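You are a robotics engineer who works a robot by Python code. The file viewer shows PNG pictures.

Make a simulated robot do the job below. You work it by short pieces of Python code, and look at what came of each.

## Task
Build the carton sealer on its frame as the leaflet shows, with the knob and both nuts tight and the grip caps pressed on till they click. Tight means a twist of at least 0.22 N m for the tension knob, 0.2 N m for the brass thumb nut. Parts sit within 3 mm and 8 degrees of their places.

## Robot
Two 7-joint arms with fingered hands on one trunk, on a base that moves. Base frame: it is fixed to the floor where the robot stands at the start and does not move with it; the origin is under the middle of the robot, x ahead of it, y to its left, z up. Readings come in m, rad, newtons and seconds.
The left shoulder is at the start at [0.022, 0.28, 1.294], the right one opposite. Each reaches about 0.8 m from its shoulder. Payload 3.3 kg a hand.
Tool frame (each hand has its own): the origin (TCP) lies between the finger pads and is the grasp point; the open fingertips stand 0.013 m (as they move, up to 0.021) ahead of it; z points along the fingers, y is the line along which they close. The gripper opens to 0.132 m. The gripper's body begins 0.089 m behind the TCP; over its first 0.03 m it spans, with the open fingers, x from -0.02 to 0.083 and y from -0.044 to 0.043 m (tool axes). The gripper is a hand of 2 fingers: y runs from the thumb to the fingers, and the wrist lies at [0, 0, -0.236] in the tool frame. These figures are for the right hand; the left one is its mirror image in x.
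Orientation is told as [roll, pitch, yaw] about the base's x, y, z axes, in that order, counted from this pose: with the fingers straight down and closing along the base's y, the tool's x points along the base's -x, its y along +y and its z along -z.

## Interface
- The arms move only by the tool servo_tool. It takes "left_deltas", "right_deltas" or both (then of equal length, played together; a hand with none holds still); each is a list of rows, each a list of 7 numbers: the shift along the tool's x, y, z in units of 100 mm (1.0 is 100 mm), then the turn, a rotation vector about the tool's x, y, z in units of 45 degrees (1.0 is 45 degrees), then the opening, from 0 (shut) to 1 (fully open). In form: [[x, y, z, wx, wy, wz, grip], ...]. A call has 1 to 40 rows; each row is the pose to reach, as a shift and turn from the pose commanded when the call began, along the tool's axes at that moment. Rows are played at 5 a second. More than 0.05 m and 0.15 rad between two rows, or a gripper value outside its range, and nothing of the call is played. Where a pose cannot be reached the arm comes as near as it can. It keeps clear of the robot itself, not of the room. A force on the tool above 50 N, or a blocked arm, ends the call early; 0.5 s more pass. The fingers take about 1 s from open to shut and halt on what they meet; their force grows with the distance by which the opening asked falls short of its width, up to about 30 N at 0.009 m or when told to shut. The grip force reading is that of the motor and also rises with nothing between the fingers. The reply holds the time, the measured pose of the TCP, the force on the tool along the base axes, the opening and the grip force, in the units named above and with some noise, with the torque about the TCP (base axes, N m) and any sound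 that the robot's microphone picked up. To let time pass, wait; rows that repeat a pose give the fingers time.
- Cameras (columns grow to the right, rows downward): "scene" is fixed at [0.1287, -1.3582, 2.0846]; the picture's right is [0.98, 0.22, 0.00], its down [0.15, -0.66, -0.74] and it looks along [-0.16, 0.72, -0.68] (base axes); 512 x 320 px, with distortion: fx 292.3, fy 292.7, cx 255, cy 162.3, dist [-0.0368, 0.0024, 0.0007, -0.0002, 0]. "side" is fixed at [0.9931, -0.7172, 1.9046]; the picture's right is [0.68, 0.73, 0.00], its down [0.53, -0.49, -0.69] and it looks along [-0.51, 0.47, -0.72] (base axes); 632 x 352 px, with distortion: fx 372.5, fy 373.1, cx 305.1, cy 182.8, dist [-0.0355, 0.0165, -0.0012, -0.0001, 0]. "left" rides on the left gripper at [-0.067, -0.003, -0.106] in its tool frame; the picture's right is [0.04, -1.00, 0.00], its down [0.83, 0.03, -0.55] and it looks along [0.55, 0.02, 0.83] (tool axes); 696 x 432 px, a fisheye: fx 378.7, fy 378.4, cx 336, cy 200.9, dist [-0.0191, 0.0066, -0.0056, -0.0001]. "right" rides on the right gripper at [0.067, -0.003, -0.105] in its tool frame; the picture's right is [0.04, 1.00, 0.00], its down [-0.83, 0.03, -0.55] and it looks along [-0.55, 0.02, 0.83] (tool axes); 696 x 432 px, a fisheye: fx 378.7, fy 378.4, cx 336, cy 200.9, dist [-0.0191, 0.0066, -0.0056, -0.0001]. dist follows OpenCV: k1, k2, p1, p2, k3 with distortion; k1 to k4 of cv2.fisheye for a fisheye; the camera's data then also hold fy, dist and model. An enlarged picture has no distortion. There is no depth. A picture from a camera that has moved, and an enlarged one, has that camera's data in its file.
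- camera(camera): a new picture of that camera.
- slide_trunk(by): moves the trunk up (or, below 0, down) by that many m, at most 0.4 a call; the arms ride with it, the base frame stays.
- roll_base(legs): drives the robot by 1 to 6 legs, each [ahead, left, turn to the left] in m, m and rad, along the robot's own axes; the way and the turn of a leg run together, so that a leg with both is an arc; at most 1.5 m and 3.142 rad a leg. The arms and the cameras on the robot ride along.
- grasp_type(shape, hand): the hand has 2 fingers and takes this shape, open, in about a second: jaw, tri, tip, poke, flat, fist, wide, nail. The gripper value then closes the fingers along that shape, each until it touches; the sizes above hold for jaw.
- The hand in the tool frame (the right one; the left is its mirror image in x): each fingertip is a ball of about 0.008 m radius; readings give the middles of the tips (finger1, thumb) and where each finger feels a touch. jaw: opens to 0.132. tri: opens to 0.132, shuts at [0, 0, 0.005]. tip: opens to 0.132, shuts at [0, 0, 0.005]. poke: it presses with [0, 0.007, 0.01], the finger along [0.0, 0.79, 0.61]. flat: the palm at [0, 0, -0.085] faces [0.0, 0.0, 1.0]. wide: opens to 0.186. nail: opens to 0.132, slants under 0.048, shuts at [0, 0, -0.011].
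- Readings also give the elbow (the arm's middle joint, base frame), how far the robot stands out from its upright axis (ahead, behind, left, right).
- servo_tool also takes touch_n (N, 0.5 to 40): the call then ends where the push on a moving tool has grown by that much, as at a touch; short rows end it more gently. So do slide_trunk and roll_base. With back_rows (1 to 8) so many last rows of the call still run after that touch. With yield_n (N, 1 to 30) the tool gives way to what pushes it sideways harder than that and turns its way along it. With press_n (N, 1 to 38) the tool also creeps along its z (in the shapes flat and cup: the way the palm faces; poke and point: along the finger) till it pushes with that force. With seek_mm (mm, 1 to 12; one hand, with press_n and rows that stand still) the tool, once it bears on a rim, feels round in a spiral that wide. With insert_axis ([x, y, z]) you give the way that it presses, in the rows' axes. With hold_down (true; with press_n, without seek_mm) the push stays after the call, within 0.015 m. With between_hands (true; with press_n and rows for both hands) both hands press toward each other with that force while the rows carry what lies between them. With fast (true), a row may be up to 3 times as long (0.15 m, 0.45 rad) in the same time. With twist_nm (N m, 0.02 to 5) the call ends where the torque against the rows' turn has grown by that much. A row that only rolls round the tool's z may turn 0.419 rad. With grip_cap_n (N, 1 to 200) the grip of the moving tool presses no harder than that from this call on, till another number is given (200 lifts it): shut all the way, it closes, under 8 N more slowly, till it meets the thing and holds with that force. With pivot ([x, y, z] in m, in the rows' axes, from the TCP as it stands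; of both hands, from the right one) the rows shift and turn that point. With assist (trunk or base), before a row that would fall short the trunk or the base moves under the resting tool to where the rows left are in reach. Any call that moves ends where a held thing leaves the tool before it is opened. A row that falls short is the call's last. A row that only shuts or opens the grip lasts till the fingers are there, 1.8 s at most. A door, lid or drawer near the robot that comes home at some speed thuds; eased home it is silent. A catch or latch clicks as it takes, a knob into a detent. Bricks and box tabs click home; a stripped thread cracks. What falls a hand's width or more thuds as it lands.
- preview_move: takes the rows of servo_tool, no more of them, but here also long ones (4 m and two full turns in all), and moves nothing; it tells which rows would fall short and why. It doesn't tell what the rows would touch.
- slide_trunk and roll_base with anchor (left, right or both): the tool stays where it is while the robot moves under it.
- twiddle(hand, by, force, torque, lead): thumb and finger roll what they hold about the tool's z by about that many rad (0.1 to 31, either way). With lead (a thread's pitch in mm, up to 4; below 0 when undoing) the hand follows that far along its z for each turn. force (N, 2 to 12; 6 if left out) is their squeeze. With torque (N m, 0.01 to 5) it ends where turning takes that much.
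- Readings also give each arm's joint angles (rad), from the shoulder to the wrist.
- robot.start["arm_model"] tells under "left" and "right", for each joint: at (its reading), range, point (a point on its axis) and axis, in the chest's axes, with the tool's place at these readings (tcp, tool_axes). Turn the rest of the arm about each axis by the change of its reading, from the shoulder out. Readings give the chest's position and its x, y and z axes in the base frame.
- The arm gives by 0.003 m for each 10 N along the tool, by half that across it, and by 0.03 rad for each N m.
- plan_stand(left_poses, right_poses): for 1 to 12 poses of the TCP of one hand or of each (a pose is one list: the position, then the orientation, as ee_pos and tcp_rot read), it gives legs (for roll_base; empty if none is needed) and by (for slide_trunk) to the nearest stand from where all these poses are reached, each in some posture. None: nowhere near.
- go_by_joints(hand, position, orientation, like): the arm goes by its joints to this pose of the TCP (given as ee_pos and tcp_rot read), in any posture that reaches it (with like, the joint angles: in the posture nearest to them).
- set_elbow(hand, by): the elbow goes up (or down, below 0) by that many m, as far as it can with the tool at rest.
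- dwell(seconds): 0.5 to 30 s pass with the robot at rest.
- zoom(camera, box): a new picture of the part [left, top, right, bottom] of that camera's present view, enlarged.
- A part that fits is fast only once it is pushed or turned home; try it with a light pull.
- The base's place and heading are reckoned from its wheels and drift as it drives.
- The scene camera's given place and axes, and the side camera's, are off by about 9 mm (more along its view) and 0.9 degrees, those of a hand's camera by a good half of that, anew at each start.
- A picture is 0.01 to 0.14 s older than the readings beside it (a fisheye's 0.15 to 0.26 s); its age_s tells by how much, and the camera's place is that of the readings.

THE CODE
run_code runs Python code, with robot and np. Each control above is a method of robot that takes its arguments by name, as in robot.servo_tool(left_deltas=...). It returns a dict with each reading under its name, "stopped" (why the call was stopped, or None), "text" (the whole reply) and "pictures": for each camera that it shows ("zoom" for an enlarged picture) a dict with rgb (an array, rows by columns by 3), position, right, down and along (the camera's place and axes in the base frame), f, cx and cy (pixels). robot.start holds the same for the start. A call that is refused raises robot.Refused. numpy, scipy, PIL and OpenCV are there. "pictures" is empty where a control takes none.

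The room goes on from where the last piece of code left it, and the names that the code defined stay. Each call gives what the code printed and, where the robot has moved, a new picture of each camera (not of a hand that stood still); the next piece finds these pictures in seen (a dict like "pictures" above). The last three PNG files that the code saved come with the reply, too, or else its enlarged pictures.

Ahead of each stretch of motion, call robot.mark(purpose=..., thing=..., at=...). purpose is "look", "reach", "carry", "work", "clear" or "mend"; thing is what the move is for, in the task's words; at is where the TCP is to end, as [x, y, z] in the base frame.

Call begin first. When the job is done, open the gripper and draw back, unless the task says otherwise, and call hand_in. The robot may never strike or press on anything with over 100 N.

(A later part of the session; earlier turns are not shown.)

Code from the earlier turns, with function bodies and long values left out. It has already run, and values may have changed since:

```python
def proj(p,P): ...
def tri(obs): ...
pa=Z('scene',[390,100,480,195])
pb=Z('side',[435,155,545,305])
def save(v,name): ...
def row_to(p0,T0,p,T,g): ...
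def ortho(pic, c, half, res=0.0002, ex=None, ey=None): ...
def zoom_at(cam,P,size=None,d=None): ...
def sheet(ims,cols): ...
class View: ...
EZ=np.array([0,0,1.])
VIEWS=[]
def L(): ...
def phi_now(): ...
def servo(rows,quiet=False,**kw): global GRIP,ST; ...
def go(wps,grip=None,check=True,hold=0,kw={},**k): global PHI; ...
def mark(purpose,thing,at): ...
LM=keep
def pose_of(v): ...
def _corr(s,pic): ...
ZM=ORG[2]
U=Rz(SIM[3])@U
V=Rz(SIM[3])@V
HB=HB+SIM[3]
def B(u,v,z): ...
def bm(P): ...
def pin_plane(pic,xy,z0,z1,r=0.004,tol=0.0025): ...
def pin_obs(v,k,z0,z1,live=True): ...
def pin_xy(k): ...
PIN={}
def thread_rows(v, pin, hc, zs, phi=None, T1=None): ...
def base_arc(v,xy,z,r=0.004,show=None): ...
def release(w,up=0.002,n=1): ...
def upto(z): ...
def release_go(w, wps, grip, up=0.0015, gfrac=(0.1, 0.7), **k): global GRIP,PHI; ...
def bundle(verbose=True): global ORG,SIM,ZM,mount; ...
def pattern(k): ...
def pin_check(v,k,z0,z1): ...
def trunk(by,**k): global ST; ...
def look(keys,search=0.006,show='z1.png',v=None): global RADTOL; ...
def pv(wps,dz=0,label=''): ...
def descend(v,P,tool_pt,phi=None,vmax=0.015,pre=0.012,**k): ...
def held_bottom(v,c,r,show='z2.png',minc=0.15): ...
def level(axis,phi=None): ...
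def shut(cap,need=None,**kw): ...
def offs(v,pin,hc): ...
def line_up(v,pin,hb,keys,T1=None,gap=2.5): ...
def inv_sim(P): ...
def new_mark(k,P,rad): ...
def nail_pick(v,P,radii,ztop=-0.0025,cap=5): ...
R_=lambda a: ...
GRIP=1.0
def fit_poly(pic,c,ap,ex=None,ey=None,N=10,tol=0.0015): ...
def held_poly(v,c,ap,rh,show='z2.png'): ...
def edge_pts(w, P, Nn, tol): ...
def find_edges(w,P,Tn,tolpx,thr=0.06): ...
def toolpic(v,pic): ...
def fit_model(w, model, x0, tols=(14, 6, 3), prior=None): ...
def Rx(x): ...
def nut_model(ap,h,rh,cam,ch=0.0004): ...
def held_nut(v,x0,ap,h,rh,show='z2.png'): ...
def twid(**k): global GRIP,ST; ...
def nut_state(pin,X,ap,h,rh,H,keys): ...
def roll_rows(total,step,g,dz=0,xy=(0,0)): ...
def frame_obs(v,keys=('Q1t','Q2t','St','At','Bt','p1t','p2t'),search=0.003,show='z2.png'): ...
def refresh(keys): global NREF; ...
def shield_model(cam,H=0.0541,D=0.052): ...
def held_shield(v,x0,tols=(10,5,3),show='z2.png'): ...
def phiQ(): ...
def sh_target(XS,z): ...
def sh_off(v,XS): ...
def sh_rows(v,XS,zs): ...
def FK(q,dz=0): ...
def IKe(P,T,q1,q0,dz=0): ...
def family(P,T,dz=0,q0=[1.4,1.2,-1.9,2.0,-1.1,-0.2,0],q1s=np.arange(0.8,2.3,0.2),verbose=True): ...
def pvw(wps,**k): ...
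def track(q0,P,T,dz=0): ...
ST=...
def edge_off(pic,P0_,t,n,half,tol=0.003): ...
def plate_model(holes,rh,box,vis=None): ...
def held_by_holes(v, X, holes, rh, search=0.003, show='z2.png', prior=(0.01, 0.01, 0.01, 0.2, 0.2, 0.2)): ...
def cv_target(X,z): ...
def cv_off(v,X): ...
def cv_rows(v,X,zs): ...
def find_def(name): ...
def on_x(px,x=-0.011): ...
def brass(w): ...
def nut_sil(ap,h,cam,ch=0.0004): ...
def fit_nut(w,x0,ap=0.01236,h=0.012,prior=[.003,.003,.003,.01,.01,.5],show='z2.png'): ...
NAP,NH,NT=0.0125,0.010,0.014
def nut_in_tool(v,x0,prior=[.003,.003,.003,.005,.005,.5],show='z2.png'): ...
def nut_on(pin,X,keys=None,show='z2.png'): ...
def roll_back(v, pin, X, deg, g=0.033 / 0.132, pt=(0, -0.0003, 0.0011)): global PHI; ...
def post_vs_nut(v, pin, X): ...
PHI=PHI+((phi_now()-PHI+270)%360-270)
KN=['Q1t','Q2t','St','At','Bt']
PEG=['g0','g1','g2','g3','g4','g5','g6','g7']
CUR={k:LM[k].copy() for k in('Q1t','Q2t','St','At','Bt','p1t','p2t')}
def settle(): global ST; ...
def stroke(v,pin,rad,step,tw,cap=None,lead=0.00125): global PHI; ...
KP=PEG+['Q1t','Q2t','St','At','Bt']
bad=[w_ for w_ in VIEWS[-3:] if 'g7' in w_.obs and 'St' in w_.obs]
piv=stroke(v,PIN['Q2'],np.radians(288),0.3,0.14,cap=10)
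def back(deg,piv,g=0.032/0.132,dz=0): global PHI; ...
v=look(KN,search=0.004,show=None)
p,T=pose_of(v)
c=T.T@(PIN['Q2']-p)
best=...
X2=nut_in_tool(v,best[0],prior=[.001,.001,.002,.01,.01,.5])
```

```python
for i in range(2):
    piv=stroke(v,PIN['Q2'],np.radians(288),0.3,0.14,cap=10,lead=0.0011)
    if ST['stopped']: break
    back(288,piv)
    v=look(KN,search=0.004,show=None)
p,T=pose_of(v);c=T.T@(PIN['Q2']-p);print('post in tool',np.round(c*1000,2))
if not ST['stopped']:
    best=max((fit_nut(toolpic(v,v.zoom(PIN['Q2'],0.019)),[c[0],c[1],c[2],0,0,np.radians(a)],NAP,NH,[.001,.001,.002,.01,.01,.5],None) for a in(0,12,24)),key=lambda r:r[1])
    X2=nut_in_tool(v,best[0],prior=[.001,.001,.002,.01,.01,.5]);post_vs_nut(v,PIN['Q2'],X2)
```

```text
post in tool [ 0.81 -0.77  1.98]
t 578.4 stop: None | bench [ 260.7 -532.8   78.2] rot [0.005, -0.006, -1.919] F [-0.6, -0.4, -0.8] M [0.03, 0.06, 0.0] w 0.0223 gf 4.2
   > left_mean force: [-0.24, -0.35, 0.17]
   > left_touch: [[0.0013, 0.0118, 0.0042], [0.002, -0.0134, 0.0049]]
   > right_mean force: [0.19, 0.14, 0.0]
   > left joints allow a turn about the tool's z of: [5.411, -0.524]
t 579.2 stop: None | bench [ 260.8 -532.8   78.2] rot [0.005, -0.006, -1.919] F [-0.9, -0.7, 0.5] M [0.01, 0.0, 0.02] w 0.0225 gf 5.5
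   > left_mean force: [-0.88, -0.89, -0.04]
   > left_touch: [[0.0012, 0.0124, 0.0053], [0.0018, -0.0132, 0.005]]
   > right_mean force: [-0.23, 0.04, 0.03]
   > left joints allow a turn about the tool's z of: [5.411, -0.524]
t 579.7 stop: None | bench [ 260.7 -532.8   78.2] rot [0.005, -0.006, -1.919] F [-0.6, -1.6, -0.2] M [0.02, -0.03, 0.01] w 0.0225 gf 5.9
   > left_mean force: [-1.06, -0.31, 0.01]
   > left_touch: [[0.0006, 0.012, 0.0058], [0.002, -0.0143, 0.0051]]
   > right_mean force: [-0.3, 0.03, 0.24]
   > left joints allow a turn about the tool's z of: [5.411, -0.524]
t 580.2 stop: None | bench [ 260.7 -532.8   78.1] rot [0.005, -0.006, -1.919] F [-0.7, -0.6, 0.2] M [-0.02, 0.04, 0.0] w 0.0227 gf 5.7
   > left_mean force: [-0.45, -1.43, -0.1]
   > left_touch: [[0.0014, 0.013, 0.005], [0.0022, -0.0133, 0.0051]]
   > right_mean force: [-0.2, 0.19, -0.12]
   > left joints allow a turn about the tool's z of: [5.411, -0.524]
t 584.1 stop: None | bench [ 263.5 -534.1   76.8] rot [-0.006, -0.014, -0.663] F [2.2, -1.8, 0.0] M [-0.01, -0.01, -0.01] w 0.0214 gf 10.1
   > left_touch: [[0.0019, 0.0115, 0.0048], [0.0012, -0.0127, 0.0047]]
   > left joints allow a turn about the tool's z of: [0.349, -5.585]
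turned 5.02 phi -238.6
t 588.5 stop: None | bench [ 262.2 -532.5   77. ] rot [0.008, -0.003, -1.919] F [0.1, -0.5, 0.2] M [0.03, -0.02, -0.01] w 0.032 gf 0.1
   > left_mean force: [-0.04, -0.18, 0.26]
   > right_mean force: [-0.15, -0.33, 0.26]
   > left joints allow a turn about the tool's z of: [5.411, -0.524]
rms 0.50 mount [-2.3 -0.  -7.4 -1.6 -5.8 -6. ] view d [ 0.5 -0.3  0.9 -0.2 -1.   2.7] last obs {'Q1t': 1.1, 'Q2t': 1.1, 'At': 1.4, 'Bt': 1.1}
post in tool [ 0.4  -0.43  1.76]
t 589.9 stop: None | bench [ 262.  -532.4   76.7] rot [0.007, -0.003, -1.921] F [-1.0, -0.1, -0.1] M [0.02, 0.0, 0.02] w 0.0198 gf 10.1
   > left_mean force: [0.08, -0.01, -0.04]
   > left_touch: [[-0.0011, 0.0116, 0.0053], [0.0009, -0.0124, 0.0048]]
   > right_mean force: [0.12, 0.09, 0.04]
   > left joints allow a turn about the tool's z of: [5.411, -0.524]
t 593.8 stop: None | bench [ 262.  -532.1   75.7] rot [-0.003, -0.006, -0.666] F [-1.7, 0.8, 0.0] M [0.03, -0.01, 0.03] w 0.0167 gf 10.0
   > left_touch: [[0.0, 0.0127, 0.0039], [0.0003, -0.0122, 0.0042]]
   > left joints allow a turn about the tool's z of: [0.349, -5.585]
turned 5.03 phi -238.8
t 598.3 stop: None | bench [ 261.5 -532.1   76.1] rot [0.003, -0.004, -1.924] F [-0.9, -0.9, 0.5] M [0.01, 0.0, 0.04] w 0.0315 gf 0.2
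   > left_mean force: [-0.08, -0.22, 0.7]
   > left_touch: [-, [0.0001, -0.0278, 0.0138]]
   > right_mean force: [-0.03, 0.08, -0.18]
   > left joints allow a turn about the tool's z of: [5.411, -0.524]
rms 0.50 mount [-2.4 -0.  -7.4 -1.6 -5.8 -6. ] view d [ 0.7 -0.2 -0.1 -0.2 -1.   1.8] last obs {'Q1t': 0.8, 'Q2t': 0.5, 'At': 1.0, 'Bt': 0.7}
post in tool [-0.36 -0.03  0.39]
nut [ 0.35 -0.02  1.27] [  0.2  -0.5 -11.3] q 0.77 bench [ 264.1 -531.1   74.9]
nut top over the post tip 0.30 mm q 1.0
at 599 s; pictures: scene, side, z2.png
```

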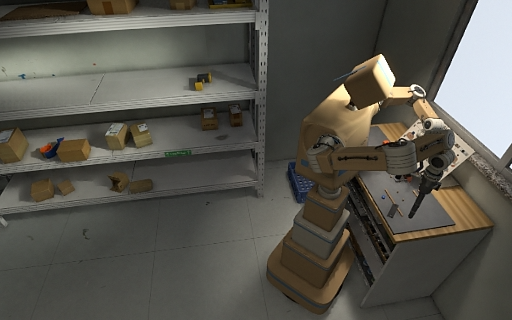

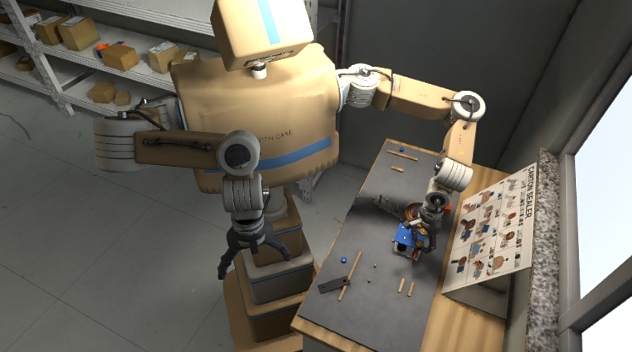

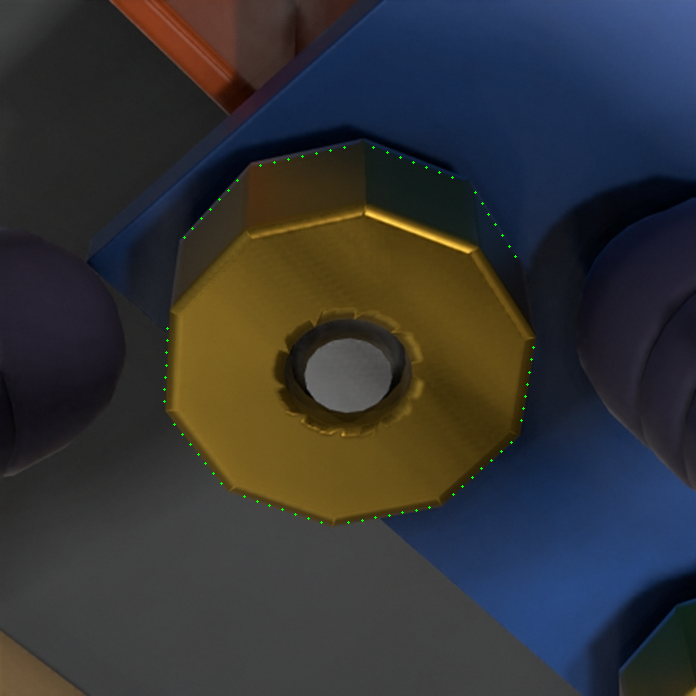

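```python
servo([[-0.002,0.002,-0.010,0,0,6.7/45,GRIP]]*3);PHI-=6.7
v=look(KN,search=0.004,show=None);p,T=pose_of(v);c=T.T@(PIN['Q2']-p);print('post in tool',np.round(c*1000,2))
assert np.hypot(c[0],c[1])<0.002 and 0.0006<c[2]<0.0022
piv=[float(c[0]),float(c[1]),0.0]
shut(20)
angs=list(np.arange(1,16)*0.2)+list(3.0+np.arange(1,26)*0.085)
rows=[[0,0,0.003*a/5,0,0,a/(np.pi/4),0.0] for a in angs]
ph=PHI;servo(rows,twist_nm=0.26,pivot=piv)
PHI=ph-((ph-phi_now()+5)%360-5);print('turned',np.radians(ph-PHI),PHI,ST['left_torque'],ST['left_joint angles'])
```

```text
t 599.8 stop: None | bench [ 261.  -532.4   76.9] rot [0.004, -0.003, -2.037] F [-0.7, 0.0, 0.7] M [0.0, 0.0, 0.01] w 0.0315 gf 0.0
   > left_mean force: [0.0, -0.21, 0.02]
   > right_mean force: [-0.18, 0.27, 0.12]
   > left joints allow a turn about the tool's z of: [5.411, -0.698]
rms 0.51 mount [-2.4 -0.  -7.4 -1.6 -5.8 -5.9] view d [ 1.9  1.6  0.4  0.4 -1.7  3.4] last obs {'Q1t': 0.3, 'Q2t': 0.6, 'St': 1.8, 'At': 0.7, 'Bt': 1.2}
post in tool [ 0.02 -0.3   1.06]
t 601.1 stop: None | bench [ 260.8 -532.3   76.5] rot [0.004, -0.003, -2.037] F [-1.3, 0.5, 0.7] M [0.0, -0.01, 0.01] w 0.0193 gf 20.1
   > left_mean force: [-0.62, 0.36, 0.09]
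   > left_touch: [[0.0, 0.0112, 0.0051], [0.0009, -0.0118, 0.0044]]
   > right_mean force: [-0.08, -0.03, -0.13]
   > left joints allow a turn about the tool's z of: [5.411, -0.698]
t 604.7 stop: stopped in row 14 (left hand): the torque grew by the amount asked; the commanded pose is now the measured one | bench [ 260.  -533.4   76.2] rot [-0.003, 0.01, 1.58] F [1.5, 0.0, -1.3] M [0.0, -0.01, 0.18] w 0.018 gf 19.9
   > left_touch: [[-0.0012, 0.0119, 0.0036], [0.0014, -0.0117, 0.0037]]
   > left joints allow a turn about the tool's z of: [2.618, -3.316]
   > stopped in row 14 (left hand): the torque grew by the amount asked; the commanded pose is now the measured one
turned 2.663611185860049 -110.11567203980401 [0.0, -0.01, 0.18] [1.445, 1.11, -1.887, 1.88, -1.162, -0.183, -0.387]
at 605 s; pictures: scene, left, side, 2747_zoom.png, 2748_zoom.png, 2749_zoom.png
```

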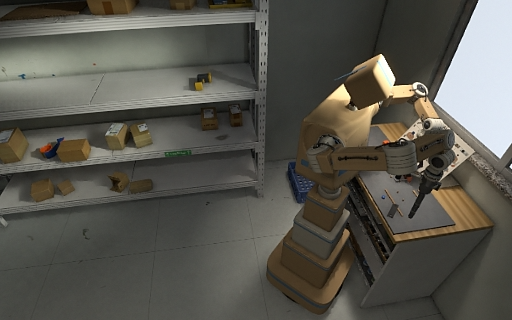

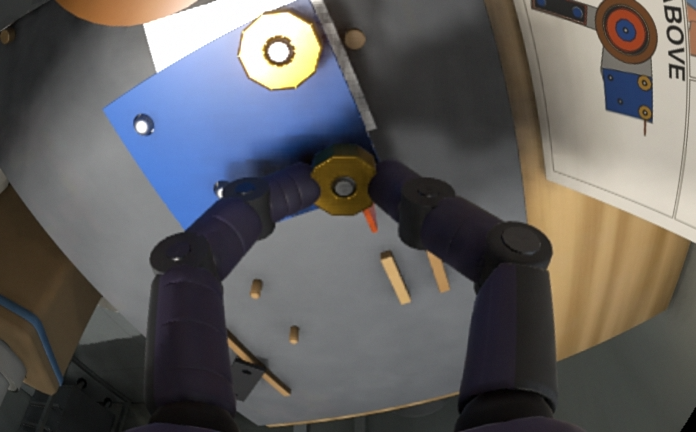

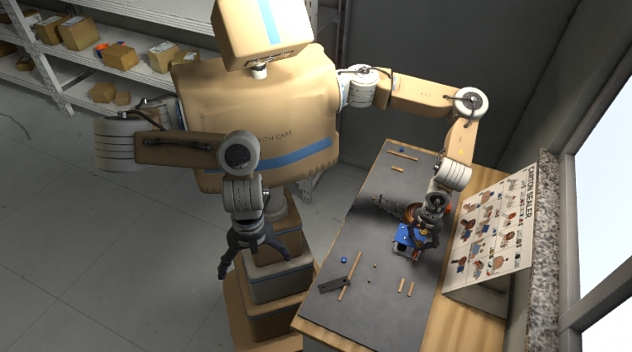

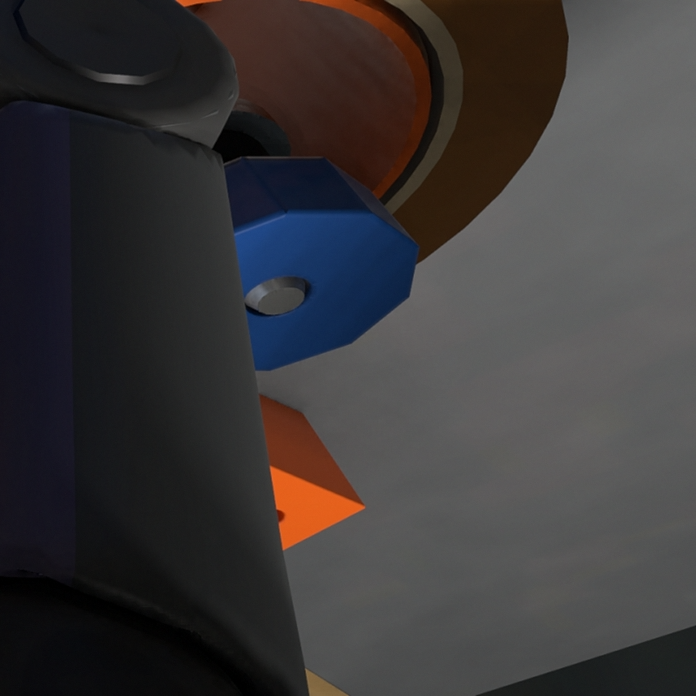

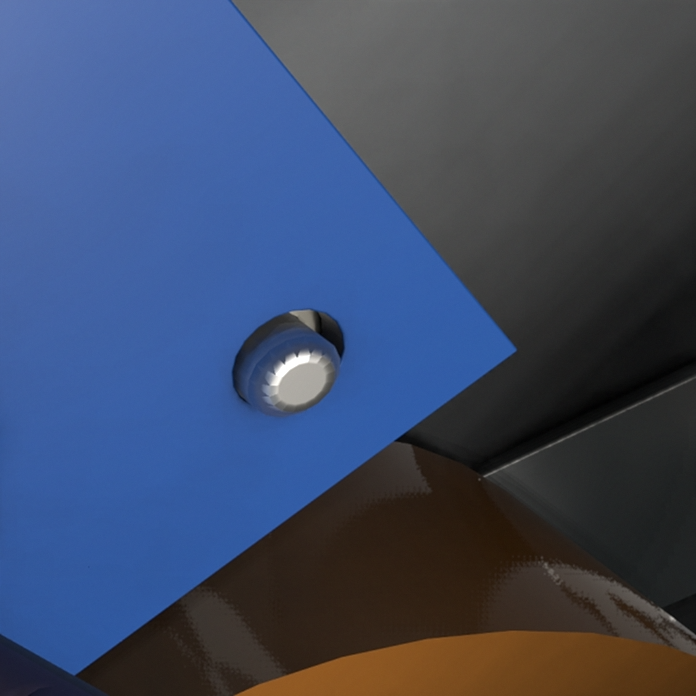

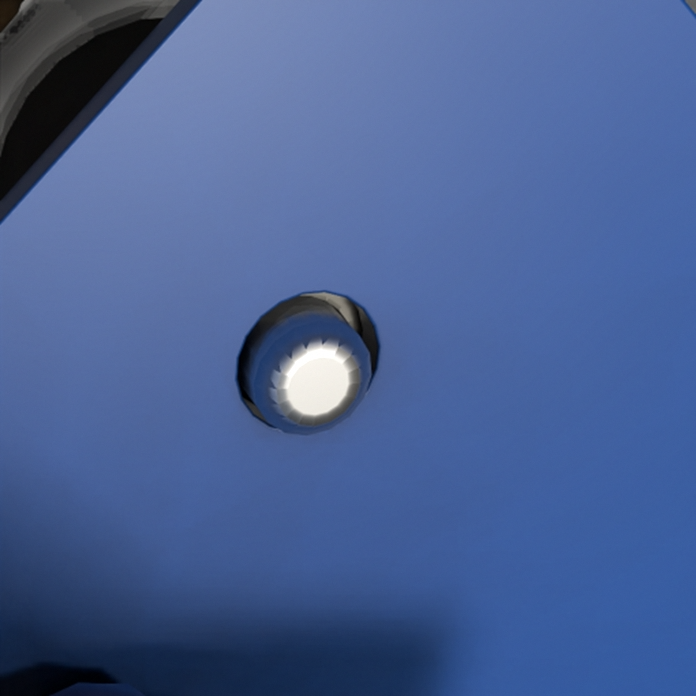

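```python
rows=roll_rows(0.6,0.03,0.0)
ph=PHI;servo(rows+[rows[-1]],twist_nm=0.13,grip_cap_n=22,pivot=piv)
PHI=ph-((ph-phi_now()+5)%360-5);print('turned',np.radians(ph-PHI),PHI,ST['left_torque'])
settle()
v=look(PEG,search=0.004)
o=frame_obs(v,('Q1t','Q2t','At'),search=0.004,show='z3.png')
```

```text
t 605.8 stop: stopped in row 4 (left hand): the torque grew by the amount asked; the commanded pose is now the measured one | bench [ 260.  -533.4   76.1] rot [-0.006, 0.01, 1.523] F [2.4, 0.4, 0.2] M [0.02, 0.0, 0.25] w 0.0183 gf 22.2
   > left_touch: [[-0.0011, 0.0124, 0.0031], [0.0003, -0.0118, 0.0046]]
   > left joints allow a turn about the tool's z of: [2.618, -3.491]
   > stopped in row 4 (left hand): the torque grew by the amount asked; the commanded pose is now the measured one
turned 0.05700000000000022 -113.38153147204972 [0.02, 0.0, 0.25]
F [2.5, 0.5, 1.1] M [-0.01, -0.01, 0.22]
rms 0.51 mount [-2.4 -0.  -7.3 -1.6 -5.8 -5.9] view d [ 0.6 -0.8  0.5 -0.4 -0.   0.6] last obs {'g2': 0.2, 'g6': 0.1}
Q1t shift [-0.5 -0.4] r [2.98] q 1.00
Q2t shift [-0.6 -0.2] r [2.98] q 1.00
At shift [-0.5 -0.3] r [2.24] q 0.65
at 606 s; pictures: scene, left, side, z1.png, z3.png
```

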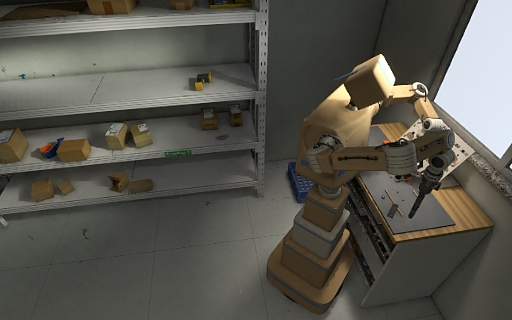

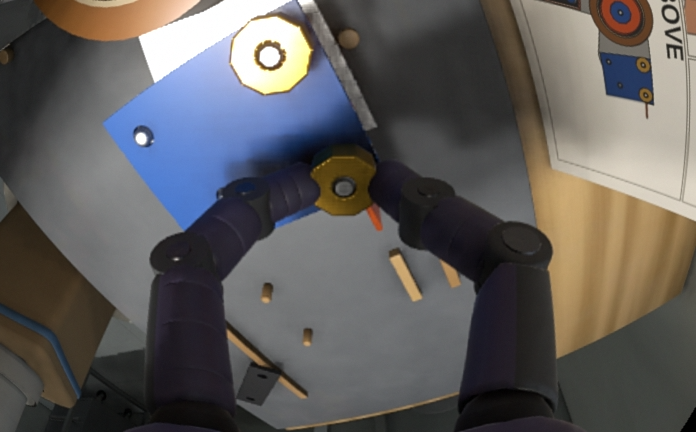

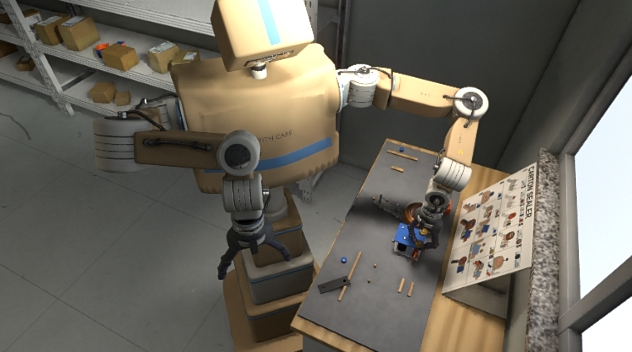

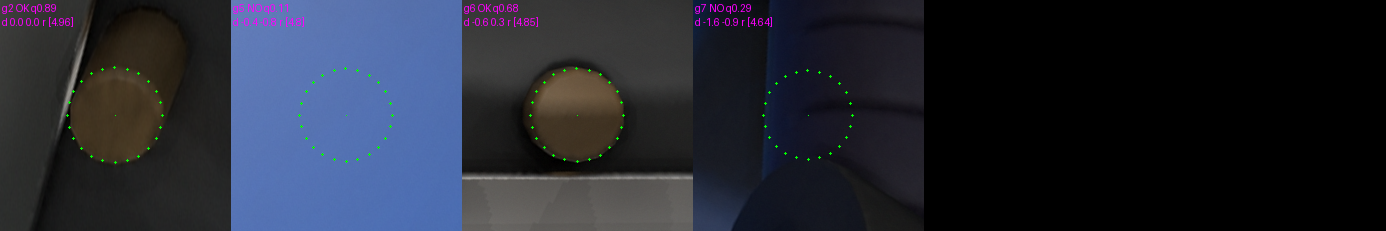

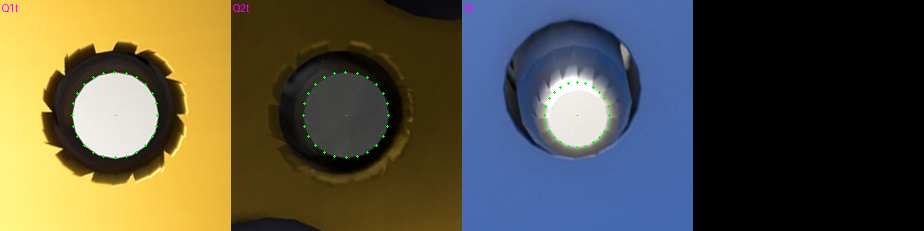

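```python
rows=roll_rows(0.24,0.02,0.0)
ph=PHI;servo(rows+[rows[-1]],twist_nm=0.12,pivot=piv)
PHI=ph-((ph-phi_now()+5)%360-5);print('turned',np.radians(ph-PHI),PHI,ST['left_torque'])
for k in('gh1','gh2','bp1','bp2','capL','capR','p1t','p2t'): print(k,np.round(bm(LM[k]),1))
save(zoom_at('side',B(304,-252,15),70),'z1.png');save(zoom_at('side',B(66,-720,10),80),'z2.png');save(zoom_at('side',B(120,-367,20),70),'z3.png')
```

```text
t 609.3 stop: None | bench [ 260.6 -536.7   75.9] rot [-0.012, 0.014, 1.277] F [-0.8, -6.6, -0.2] M [-0.06, -0.01, 0.1] w 0.0164 gf 21.9
   > left_touch: [[-0.0003, 0.0117, 0.0041], [-0.001, -0.0105, 0.0045]]
   > left joints allow a turn about the tool's z of: [2.269, -3.665]
turned 0.2459999999999997 -127.47629323226795 [-0.06, -0.01, 0.1]
gh1 [ 297.2 -218.1   25.6]
gh2 [ 310.5 -286.8   25.6]
bp1 [  41.2 -772.2    7.7]
bp2 [  91.4 -723.8   13.9]
capL [ 77.2 -36.2   9. ]
capR [  59.6 -652.1   11.8]
p1t [  85.7 -358.    41.6]
p2t [ 153.5 -375.9   42.5]
at 609 s; pictures: scene, left, side, z1.png, z2.png, z3.png
```

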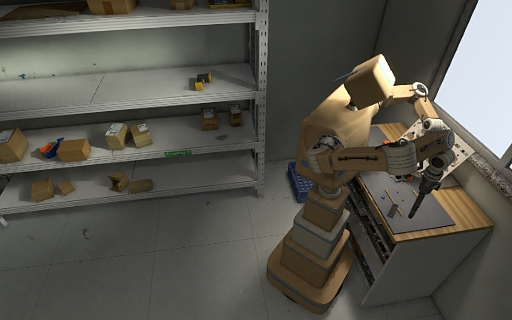

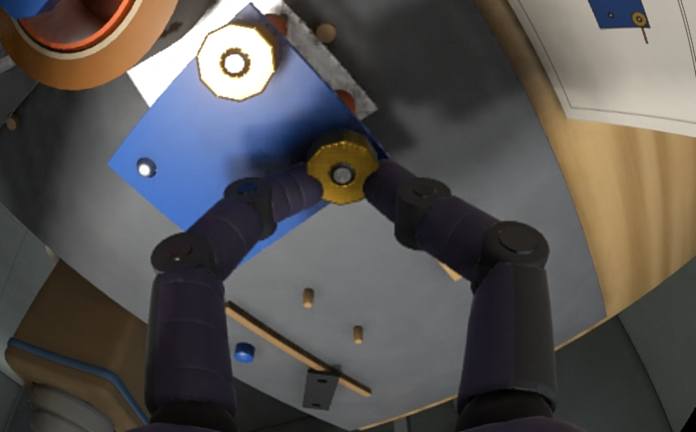

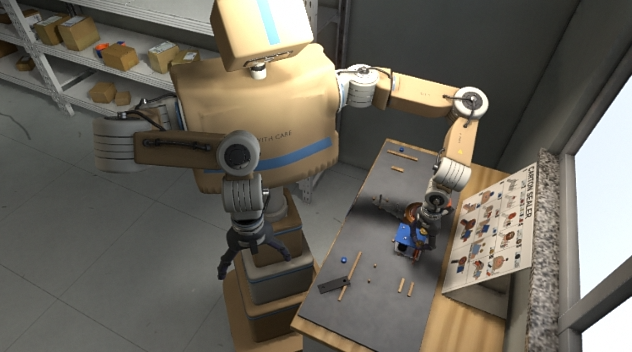

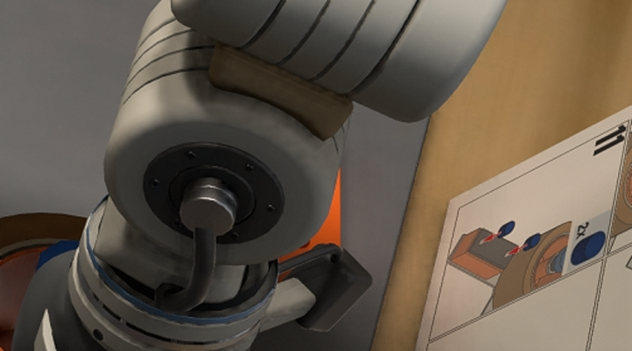

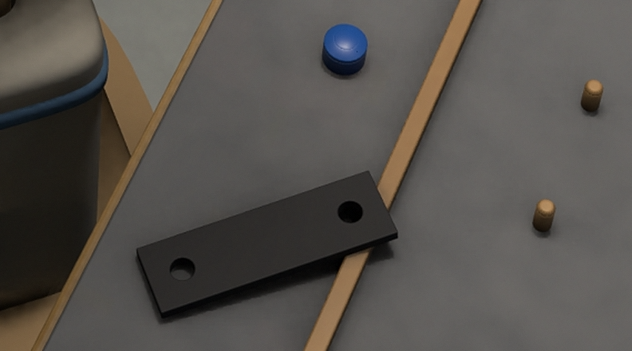

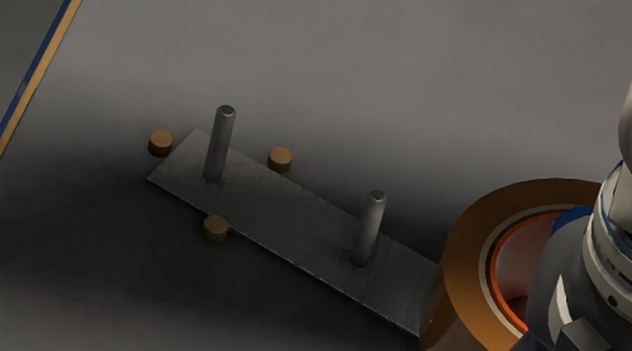

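```python
print([l for l in ST['text'].split('\n') if 'sound' in l.lower() or 'heard' in l.lower()],[k for k in ST if 'sound' in k])
old=v.z
w=look(PEG,search=0.004,show=None);p,T=pose_of(w);c=T.T@(PIN['Q2']-p);print('post in tool',np.round(c*1000,2))
ims=[]
for vv in(v,w):
    ims.append(ortho(vv.cam(),PIN['Q2'],0.018,0.0001) if vv is v else ortho(vv.zoom(PIN['Q2'],0.019),PIN['Q2'],0.018,0.0001))
for key,z in old.items():
    zz=_corr(v,z);u_,v_=proj(zz,PIN['Q2'])
    if 200<u_<500 and 200<v_<500: ims.append(ortho(zz,PIN['Q2'],0.018,0.0001))
ims=[np.clip(i.astype(float)*1.8,0,255).astype(np.uint8) for i in ims]
save(sheet(ims,3),'z2.png')
o=frame_obs(w,('Q1t','Q2t','At'),search=0.004,show=None)
```

```text
[] []
rms 0.51 mount [-2.3 -0.  -7.2 -1.6 -5.7 -6. ] view d [-0.9 -2.9  0.9 -1.4  1.   1.9] last obs {'g2': 0.6}
post in tool [-7.98  1.65  1.24]
Q1t shift [ 0.4 -2. ] r [3.] q 1.00
Q2t shift [ 0.  -2.2] r [3.] q 1.00
At shift [-0.5 -1.7] r [2.04] q 0.62
at 609 s; pictures: z2.png
```

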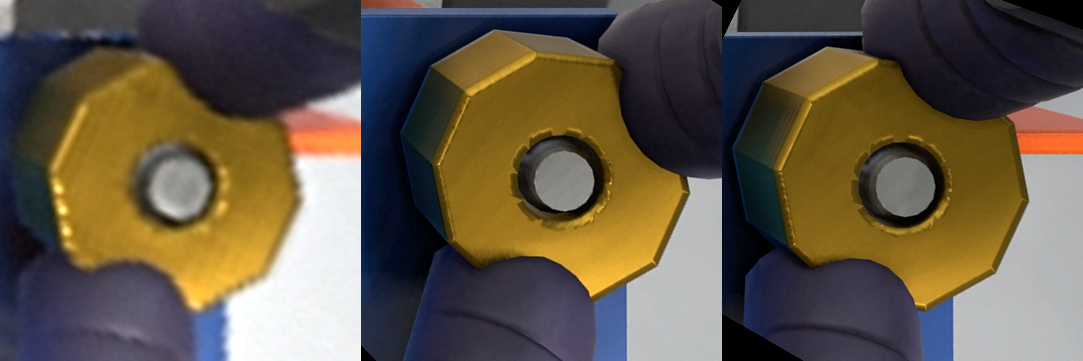

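```python
if VIEWS[-1] is w: VIEWS.pop();bundle(False)
mark('clear','brass thumb nut',upto(108))
p0,T0=L();g=0.033/0.132
servo([[0,0,0,0,0,0,g]]+[row_to(p0,T0,p0+EZ*d,T0,g) for d in(0.004,0.016,0.028,0.033,0.033)])
GB=(LM['gh1']+LM['gh2'])/2;PM=(LM['p1t']+LM['p2t'])/2;PM[2]=ZM;BP=(LM['bp1']+LM['bp2'])/2
print(ST['left_joint angles'])
for dz in(0,0.03,0.06):
    pv([(B(280,-420,115),-110),(GB+EZ*0.03,-79),(GB-EZ*0.004,-79),(GB+EZ*0.06,-79),(B(200,-300,90),-45),(PM+EZ*0.08,-15),(PM+EZ*0.025,-15),(PM+EZ*0.07,-15),(B(90,-560,80),15),(BP+EZ*0.03,44),(BP+EZ*0.004,44),(BP+EZ*0.06,44),(B(90,-560,80),15),(PM+EZ*0.06,-15),(PM+EZ*0.035,-15)],dz,'A')
    pv([(B(280,-420,115),-110),(GB+EZ*0.03,-79),(GB-EZ*0.004,-79),(GB+EZ*0.06,-79),(B(200,-300,90),-130),(PM+EZ*0.08,-195),(PM+EZ*0.025,-195),(PM+EZ*0.07,-195),(B(90,-560,80),-165),(BP+EZ*0.03,-136),(BP+EZ*0.004,-136),(BP+EZ*0.06,-136),(B(90,-560,80),-165),(PM+EZ*0.06,-195),(PM+EZ*0.035,-195)],dz,'B')
```

```text
t 612.2 stop: None | bench [ 261.2 -533.5  108.2] rot [-0.006, 0.009, 1.275] F [1.1, -0.3, -0.5] M [0.01, 0.01, 0.0] w 0.0319 gf 0.2
   > left joints allow a turn about the tool's z of: [2.269, -3.665]
[1.527, 1.14, -1.854, 1.95, -1.262, -0.141, -0.641]
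A 0 [1, 2, 3, 4, 5, 6, 7, 8, 9, 10, 11, 12, 13, 14, 15] every row is in reach
B 0 [1, 2, 3, 4, 5, 6, 7, 8, 9, 10, 11, 12, 13, 14, 15] every row is in reach
A 0.03 [1, 2, 3, 4, 5, 6, 7, 8, 9, 10, 11, 12, 13, 14, 15] every row is in reach
B 0.03 [1, 2, 3, 4, 5, 6, 7, 8, 9, 10, 11, 12, 13, 14, 15] every row is in reach
A 0.06 [1, 2, 3, 4, 5, 6, 7, 8, 9, 10, 11, 12, 13, 14, 15] every row is in reach
B 0.06 [1, 2, 3, 4, 5, 6, 7, 8, 9, 10, 11, 12, 13, 14, 15] every row is in reach
at 612 s; pictures: scene, left, side
```

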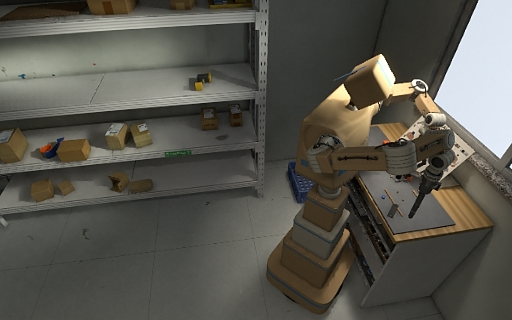

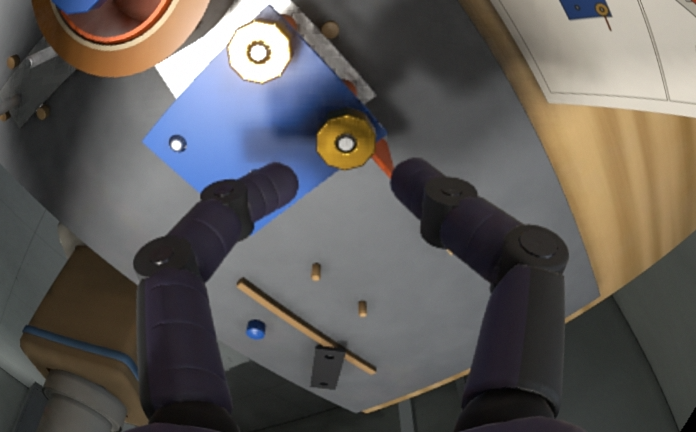

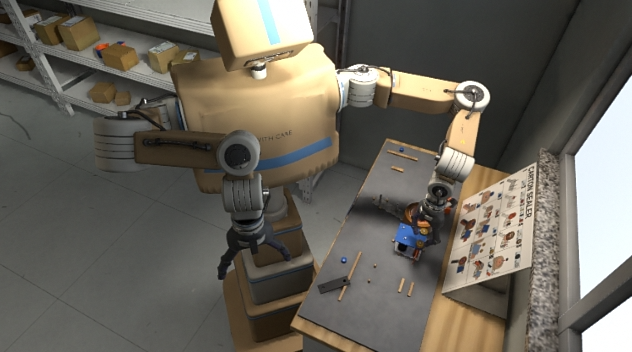

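```python
try:
    for a_,b_ in(((232,33),(425,16)),((394,169),(412,261)),((238,298),(202,322)),((113,149),(250,104))):
        print(np.round(bm(tri([(pa,*a_),(pb,*b_)])[0])))
except Exception as e: print(e)
```

```text
[ 515. -178.  227.]
[ 518. -609.  239.]
[ 366. -614.  -28.]
[ 356. -188.  -30.]
at 612 s; pictures: none, as the robot has not moved
```

```python
mark('reach','grip block',GB-EZ*0.003)
dG=LM['gh2']-LM['gh1'];dG[2]=0;DG=np.linalg.norm(dG);dG/=DG;PHG=np.degrees(np.arctan2(dG@V,dG@U));print(DG,PHG)
go([(B(280,-420,114),-108),(B(298,-300,105),-85),(GB+EZ*0.028,PHG)],grip=0.048/0.132,hold=2)
v=look(['gh1','gh2','g3','g4'],search=0.004)
GB=(LM['gh1']+LM['gh2'])/2;GR=np.stack([dG,np.cross(-EZ,dG),-EZ],1)
z=v.zoom(GB,0.066);save(z,'z2.png')
for sg in(1,-1):
    print('y',sg,edge_off(z,GB+GR[:,1]*0.017*sg,GR[:,0],GR[:,1]*sg,0.04))
    print('x',sg,edge_off(z,GB+GR[:,0]*0.052*sg,GR[:,1],GR[:,0]*sg,0.012,0.006))
```

```text
0.06995116966675519 -79.01579184427358
t 614.7 stop: None | bench [ 304.6 -251.9   54.3] rot [-0.002, 0.001, 2.12] F [0.6, 0.1, 0.6] M [-0.03, 0.03, 0.0] w 0.0457 gf 0.0
   > left_mean force: [0.55, 0.18, 0.01]
   > right_mean force: [-0.43, 0.17, 0.08]
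   > left joints allow a turn about the tool's z of: [2.269, -4.014]
rms 0.51 mount [-2.4 -0.  -7.3 -1.6 -5.8 -5.9] view d [ 0.3 -0.3  0.3 -0.2 -0.1  0. ] last obs {'gh2': 0.1}
y 1 [(np.float64(0.15), 0.307)]
x 1 [(np.float64(-0.0), 0.234)]
y -1 [(np.float64(0.05), 0.28)]
x -1 [(np.float64(0.35), 0.131), (np.float64(0.85), 0.146), (np.float64(1.6), 0.089), (np.float64(1.75), 0.091), (np.float64(2.1), 0.078), (np.float64(2.75), 0.112), (np.float64(3.5), 0.207), (np.float64(5.65), 0.072), (np.float64(5.75), 0.071)]
at 615 s; pictures: scene, left, side, z1.png, z2.png
```

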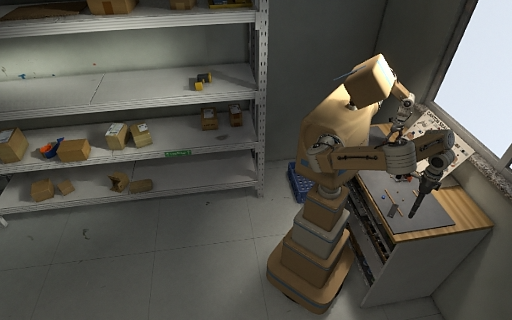

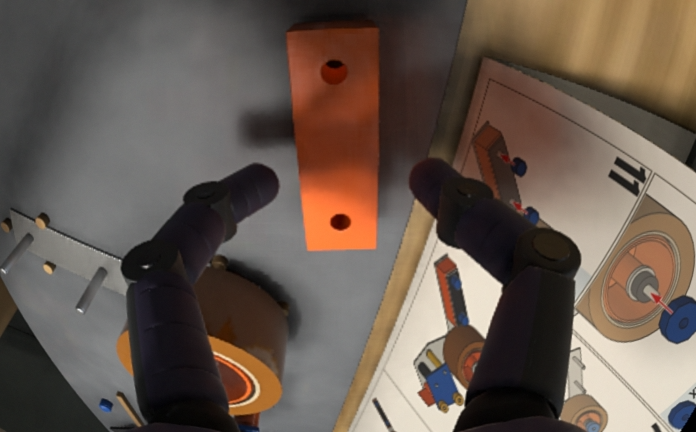

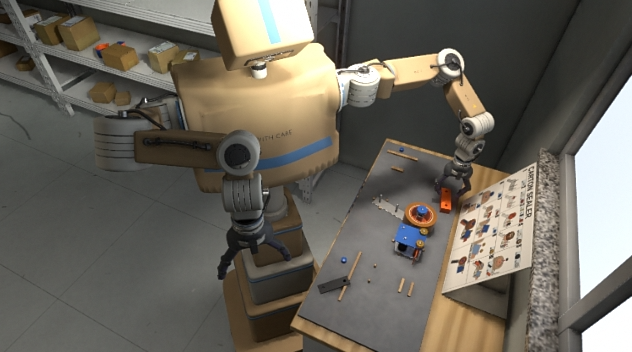

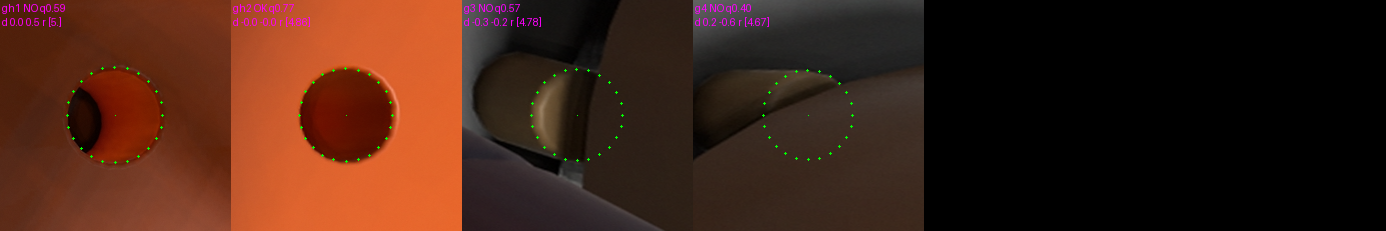

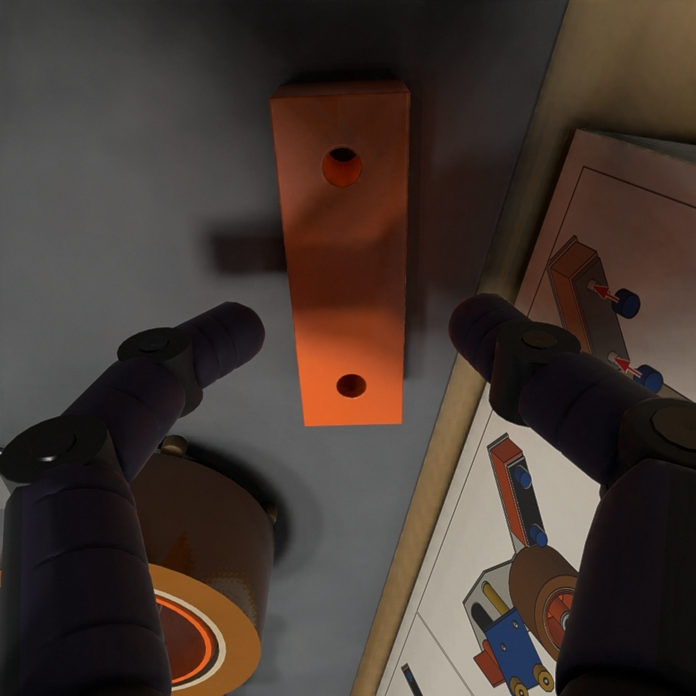

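```python
HG=[np.array([-0.035,0,0]),np.array([0.035,0,0])]
def held_plate(v,X,box,holes,rh,tols=(12,6,3),prior=[.01,.01,.01,.03,.1,.2],show='z2.png',rad=0.062):
    p,T=pose_of(v);w=toolpic(v,v.zoom(p+T@np.array(X[:3]),rad))
    x,q,im=fit_model(w,plate_model(holes,rh,box),X,tols=tols,prior=prior)
    print('plate',np.round(x[:3]*1000,2),np.round(np.degrees(x[3:]),2),'q %.2f'%q)
    if show: save(im,show)
    return x
BOXG=(-0.052,0.052,-0.017,0.017)
p,T=pose_of(v);XG=held_plate(v,list(T.T@(GB-p))+[0,0,0],BOXG,HG,0.00485,show='z1.png')
descend(v,p+T@XG[:3],[0,-0.0003,-0.001],phi=PHG,pre=0.012,vmax=0.012,kw=dict(touch_n=4))
w=View();XG=held_plate(w,[0,-0.0003,-0.001,0,0,0],BOXG,HG,0.00485,show=None)
assert abs(XG[0])<0.0025 and abs(XG[1])<0.003 and abs(XG[2]+0.001)<0.0025,'adjust first'
mark('carry','grip block',PM+EZ*0.028)
shut(20)
p0,T0=L();servo([row_to(p0,T0,p0+EZ*d,T0,0.0) for d in(0.003,0.010,0.019,0.025,0.025)])
w=View();XG=held_plate(w,XG,BOXG,HG,0.00485,tols=(20,10,5,3))
```

```text
plate [-0.5   2.29 28.88] [-0.1   0.03  0.01] q 0.97
t 616.4 stop: None | bench [ 304.1 -252.8   23.7] rot [-0.002, 0.001, 2.122] F [0.8, 0.0, 1.0] M [0.01, -0.01, 0.01] w 0.0457 gf 0.0
   > left joints allow a turn about the tool's z of: [2.269, -3.665]
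plate [-1.38 -1.06 -0.74] [-0.48  0.09  0.05] q 0.96
t 618.0 stop: None | bench [ 304.1 -252.8   23.8] rot [-0.002, 0.001, 2.12] F [-0.9, -0.1, 0.0] M [-0.03, -0.01, 0.0] w 0.0279 gf 20.1
   > left_mean force: [0.35, -0.12, 0.12]
   > left_touch: [[-0.0002, 0.0179, 0.0049], [0.0002, -0.0157, 0.0044]]
   > right_mean force: [0.24, 0.03, -0.09]
   > left joints allow a turn about the tool's z of: [2.269, -3.665]
t 619.2 stop: None | bench [ 303.5 -252.7   49. ] rot [-0.003, 0.001, 2.12] F [0.0, -0.7, 0.0] M [-0.01, 0.02, 0.01] w 0.0279 gf 19.8
   > left_touch: [[-0.0005, 0.0186, 0.0047], [-0.0006, -0.0154, 0.0037]]
   > left joints allow a turn about the tool's z of: [2.269, -3.84]
plate [-1.05  0.78 -2.5 ] [0.41 0.42 0.38] q 0.95
at 619 s; pictures: scene, left, side, z1.png, z2.png
```

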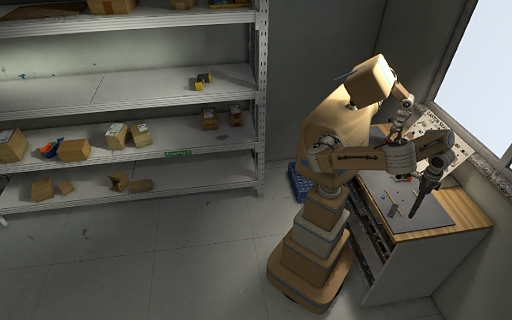

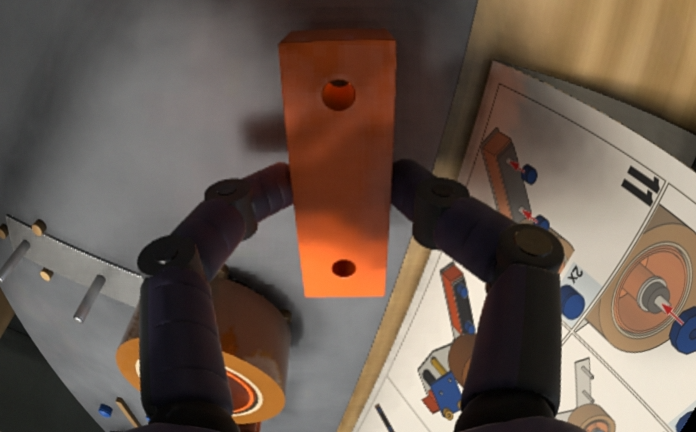

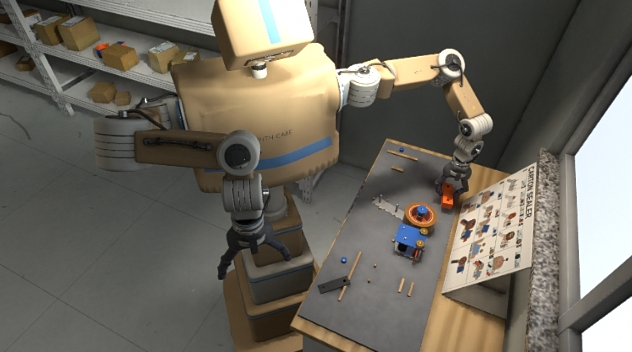

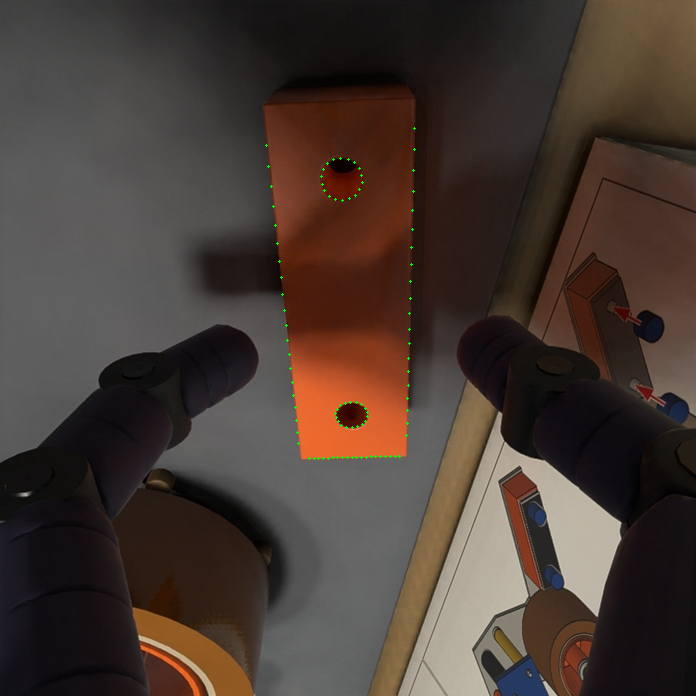

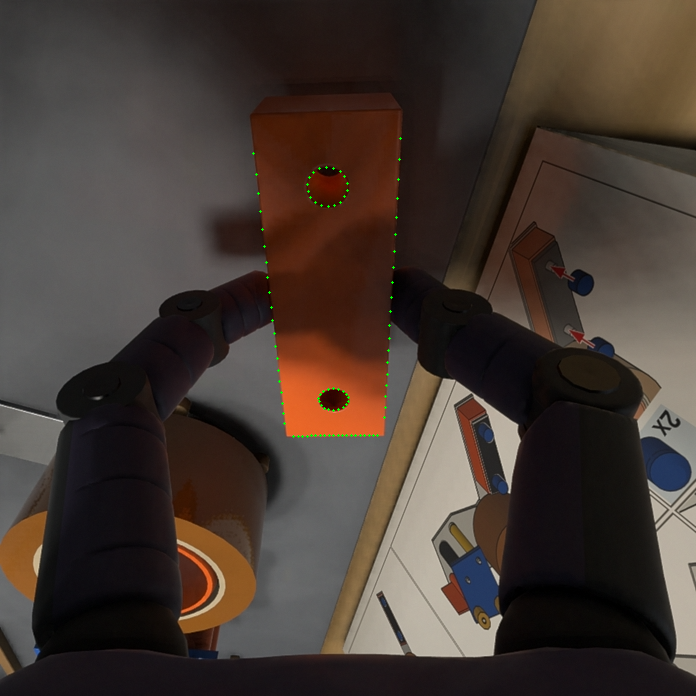

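```python
for k,P in(('p1t',B(85.7,-358.5,44.2)),('p2t',B(153.4,-376.3,44.2))): LM[k]=P;CUR[k]=P.copy()
v0=look(['g0','g1','g2','g3','g4'],search=0.004,show=None)
PL=[]
for k in('p1t','p2t'):
    P=LM[k].copy();P[2]=ZM+0.025;zz=v0.zoom(P,0.02)
    if zz is not None:
        c,n,wd=pin_plane(zz,P,ZM+0.012,ZM+0.036);print(k,np.round(bm(c)[:2],2),round(np.degrees(np.arctan2(n@V,n@U))),wd);PL.append((k,c,n))
go([(B(270,-245,80),-65),(B(160,-278,92),-25)],vmax=0.03,hold=2)
v=look(['g0','g1','g2','g3','g4','St'],search=0.004)
o=frame_obs(v,('p1t','p2t'),search=0.003,show='z2.png')
for k in('p1t','p2t'):
    P=LM[k].copy();P[2]=ZM+0.025;zz=v.zoom(P,0.02)
    c,n,wd=pin_plane(zz,P,ZM+0.012,ZM+0.036);print(k,np.round(bm(c)[:2],2),round(np.degrees(np.arctan2(n@V,n@U))),wd,np.round(bm(o[k][0]),2))
    c,im=base_arc(v,c,ZM+0.0033);print('  base',np.round(bm(c),2))
```

```text
rms 0.51 mount [-2.4 -0.  -7.4 -1.6 -5.7 -6. ] view d [ 1.3  0.5 -1.8  1.4 -1.1  0.7] last obs {'g1': 0.2, 'g2': 0.2}
p1t [  85.7 -358. ] -49 0.003925439188100489
p2t [ 153.  -375.5] -35 0.003745568990391676
t 621.6 stop: None | bench [ 159.4 -279.2   92.6] rot [-0.003, -0.004, 3.071] F [0.2, 0.1, -0.6] M [-0.03, 0.0, 0.01] w 0.0279 gf 19.9
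   > left_mean force: [0.12, 0.05, -0.33]
   > left_touch: [[-0.0006, 0.0182, 0.0051], [0.0004, -0.0155, 0.0044]]
   > right_mean force: [0.39, -0.19, -0.32]
   > left joints allow a turn about the tool's z of: [3.316, -2.618]
rms 0.51 mount [-2.4 -0.  -7.4 -1.7 -5.6 -5.9] view d [ 0.6 -0.2 -0.9  1.2 -1.1 -1.2] last obs {'g0': 0.3, 'g1': 0.8, 'g2': 0.7, 'St': 0.9}
p1t shift [-0.9 -0.2] r [2.06] q 0.75
p2t shift [-1.2  0.4] r [2.09] q 0.76
p1t [  85. -358.] -6 0.0039126612929061486 [  84.9 -358.2   44.1]
  base [  84.9 -358.8    3.3]
p2t [ 152.7 -376.3] 24 0.003971640137400973 [ 152.3 -375.5   44.1]
  base [ 152.6 -376.2    3.3]
at 622 s; pictures: scene, left, side, z1.png, z2.png
```

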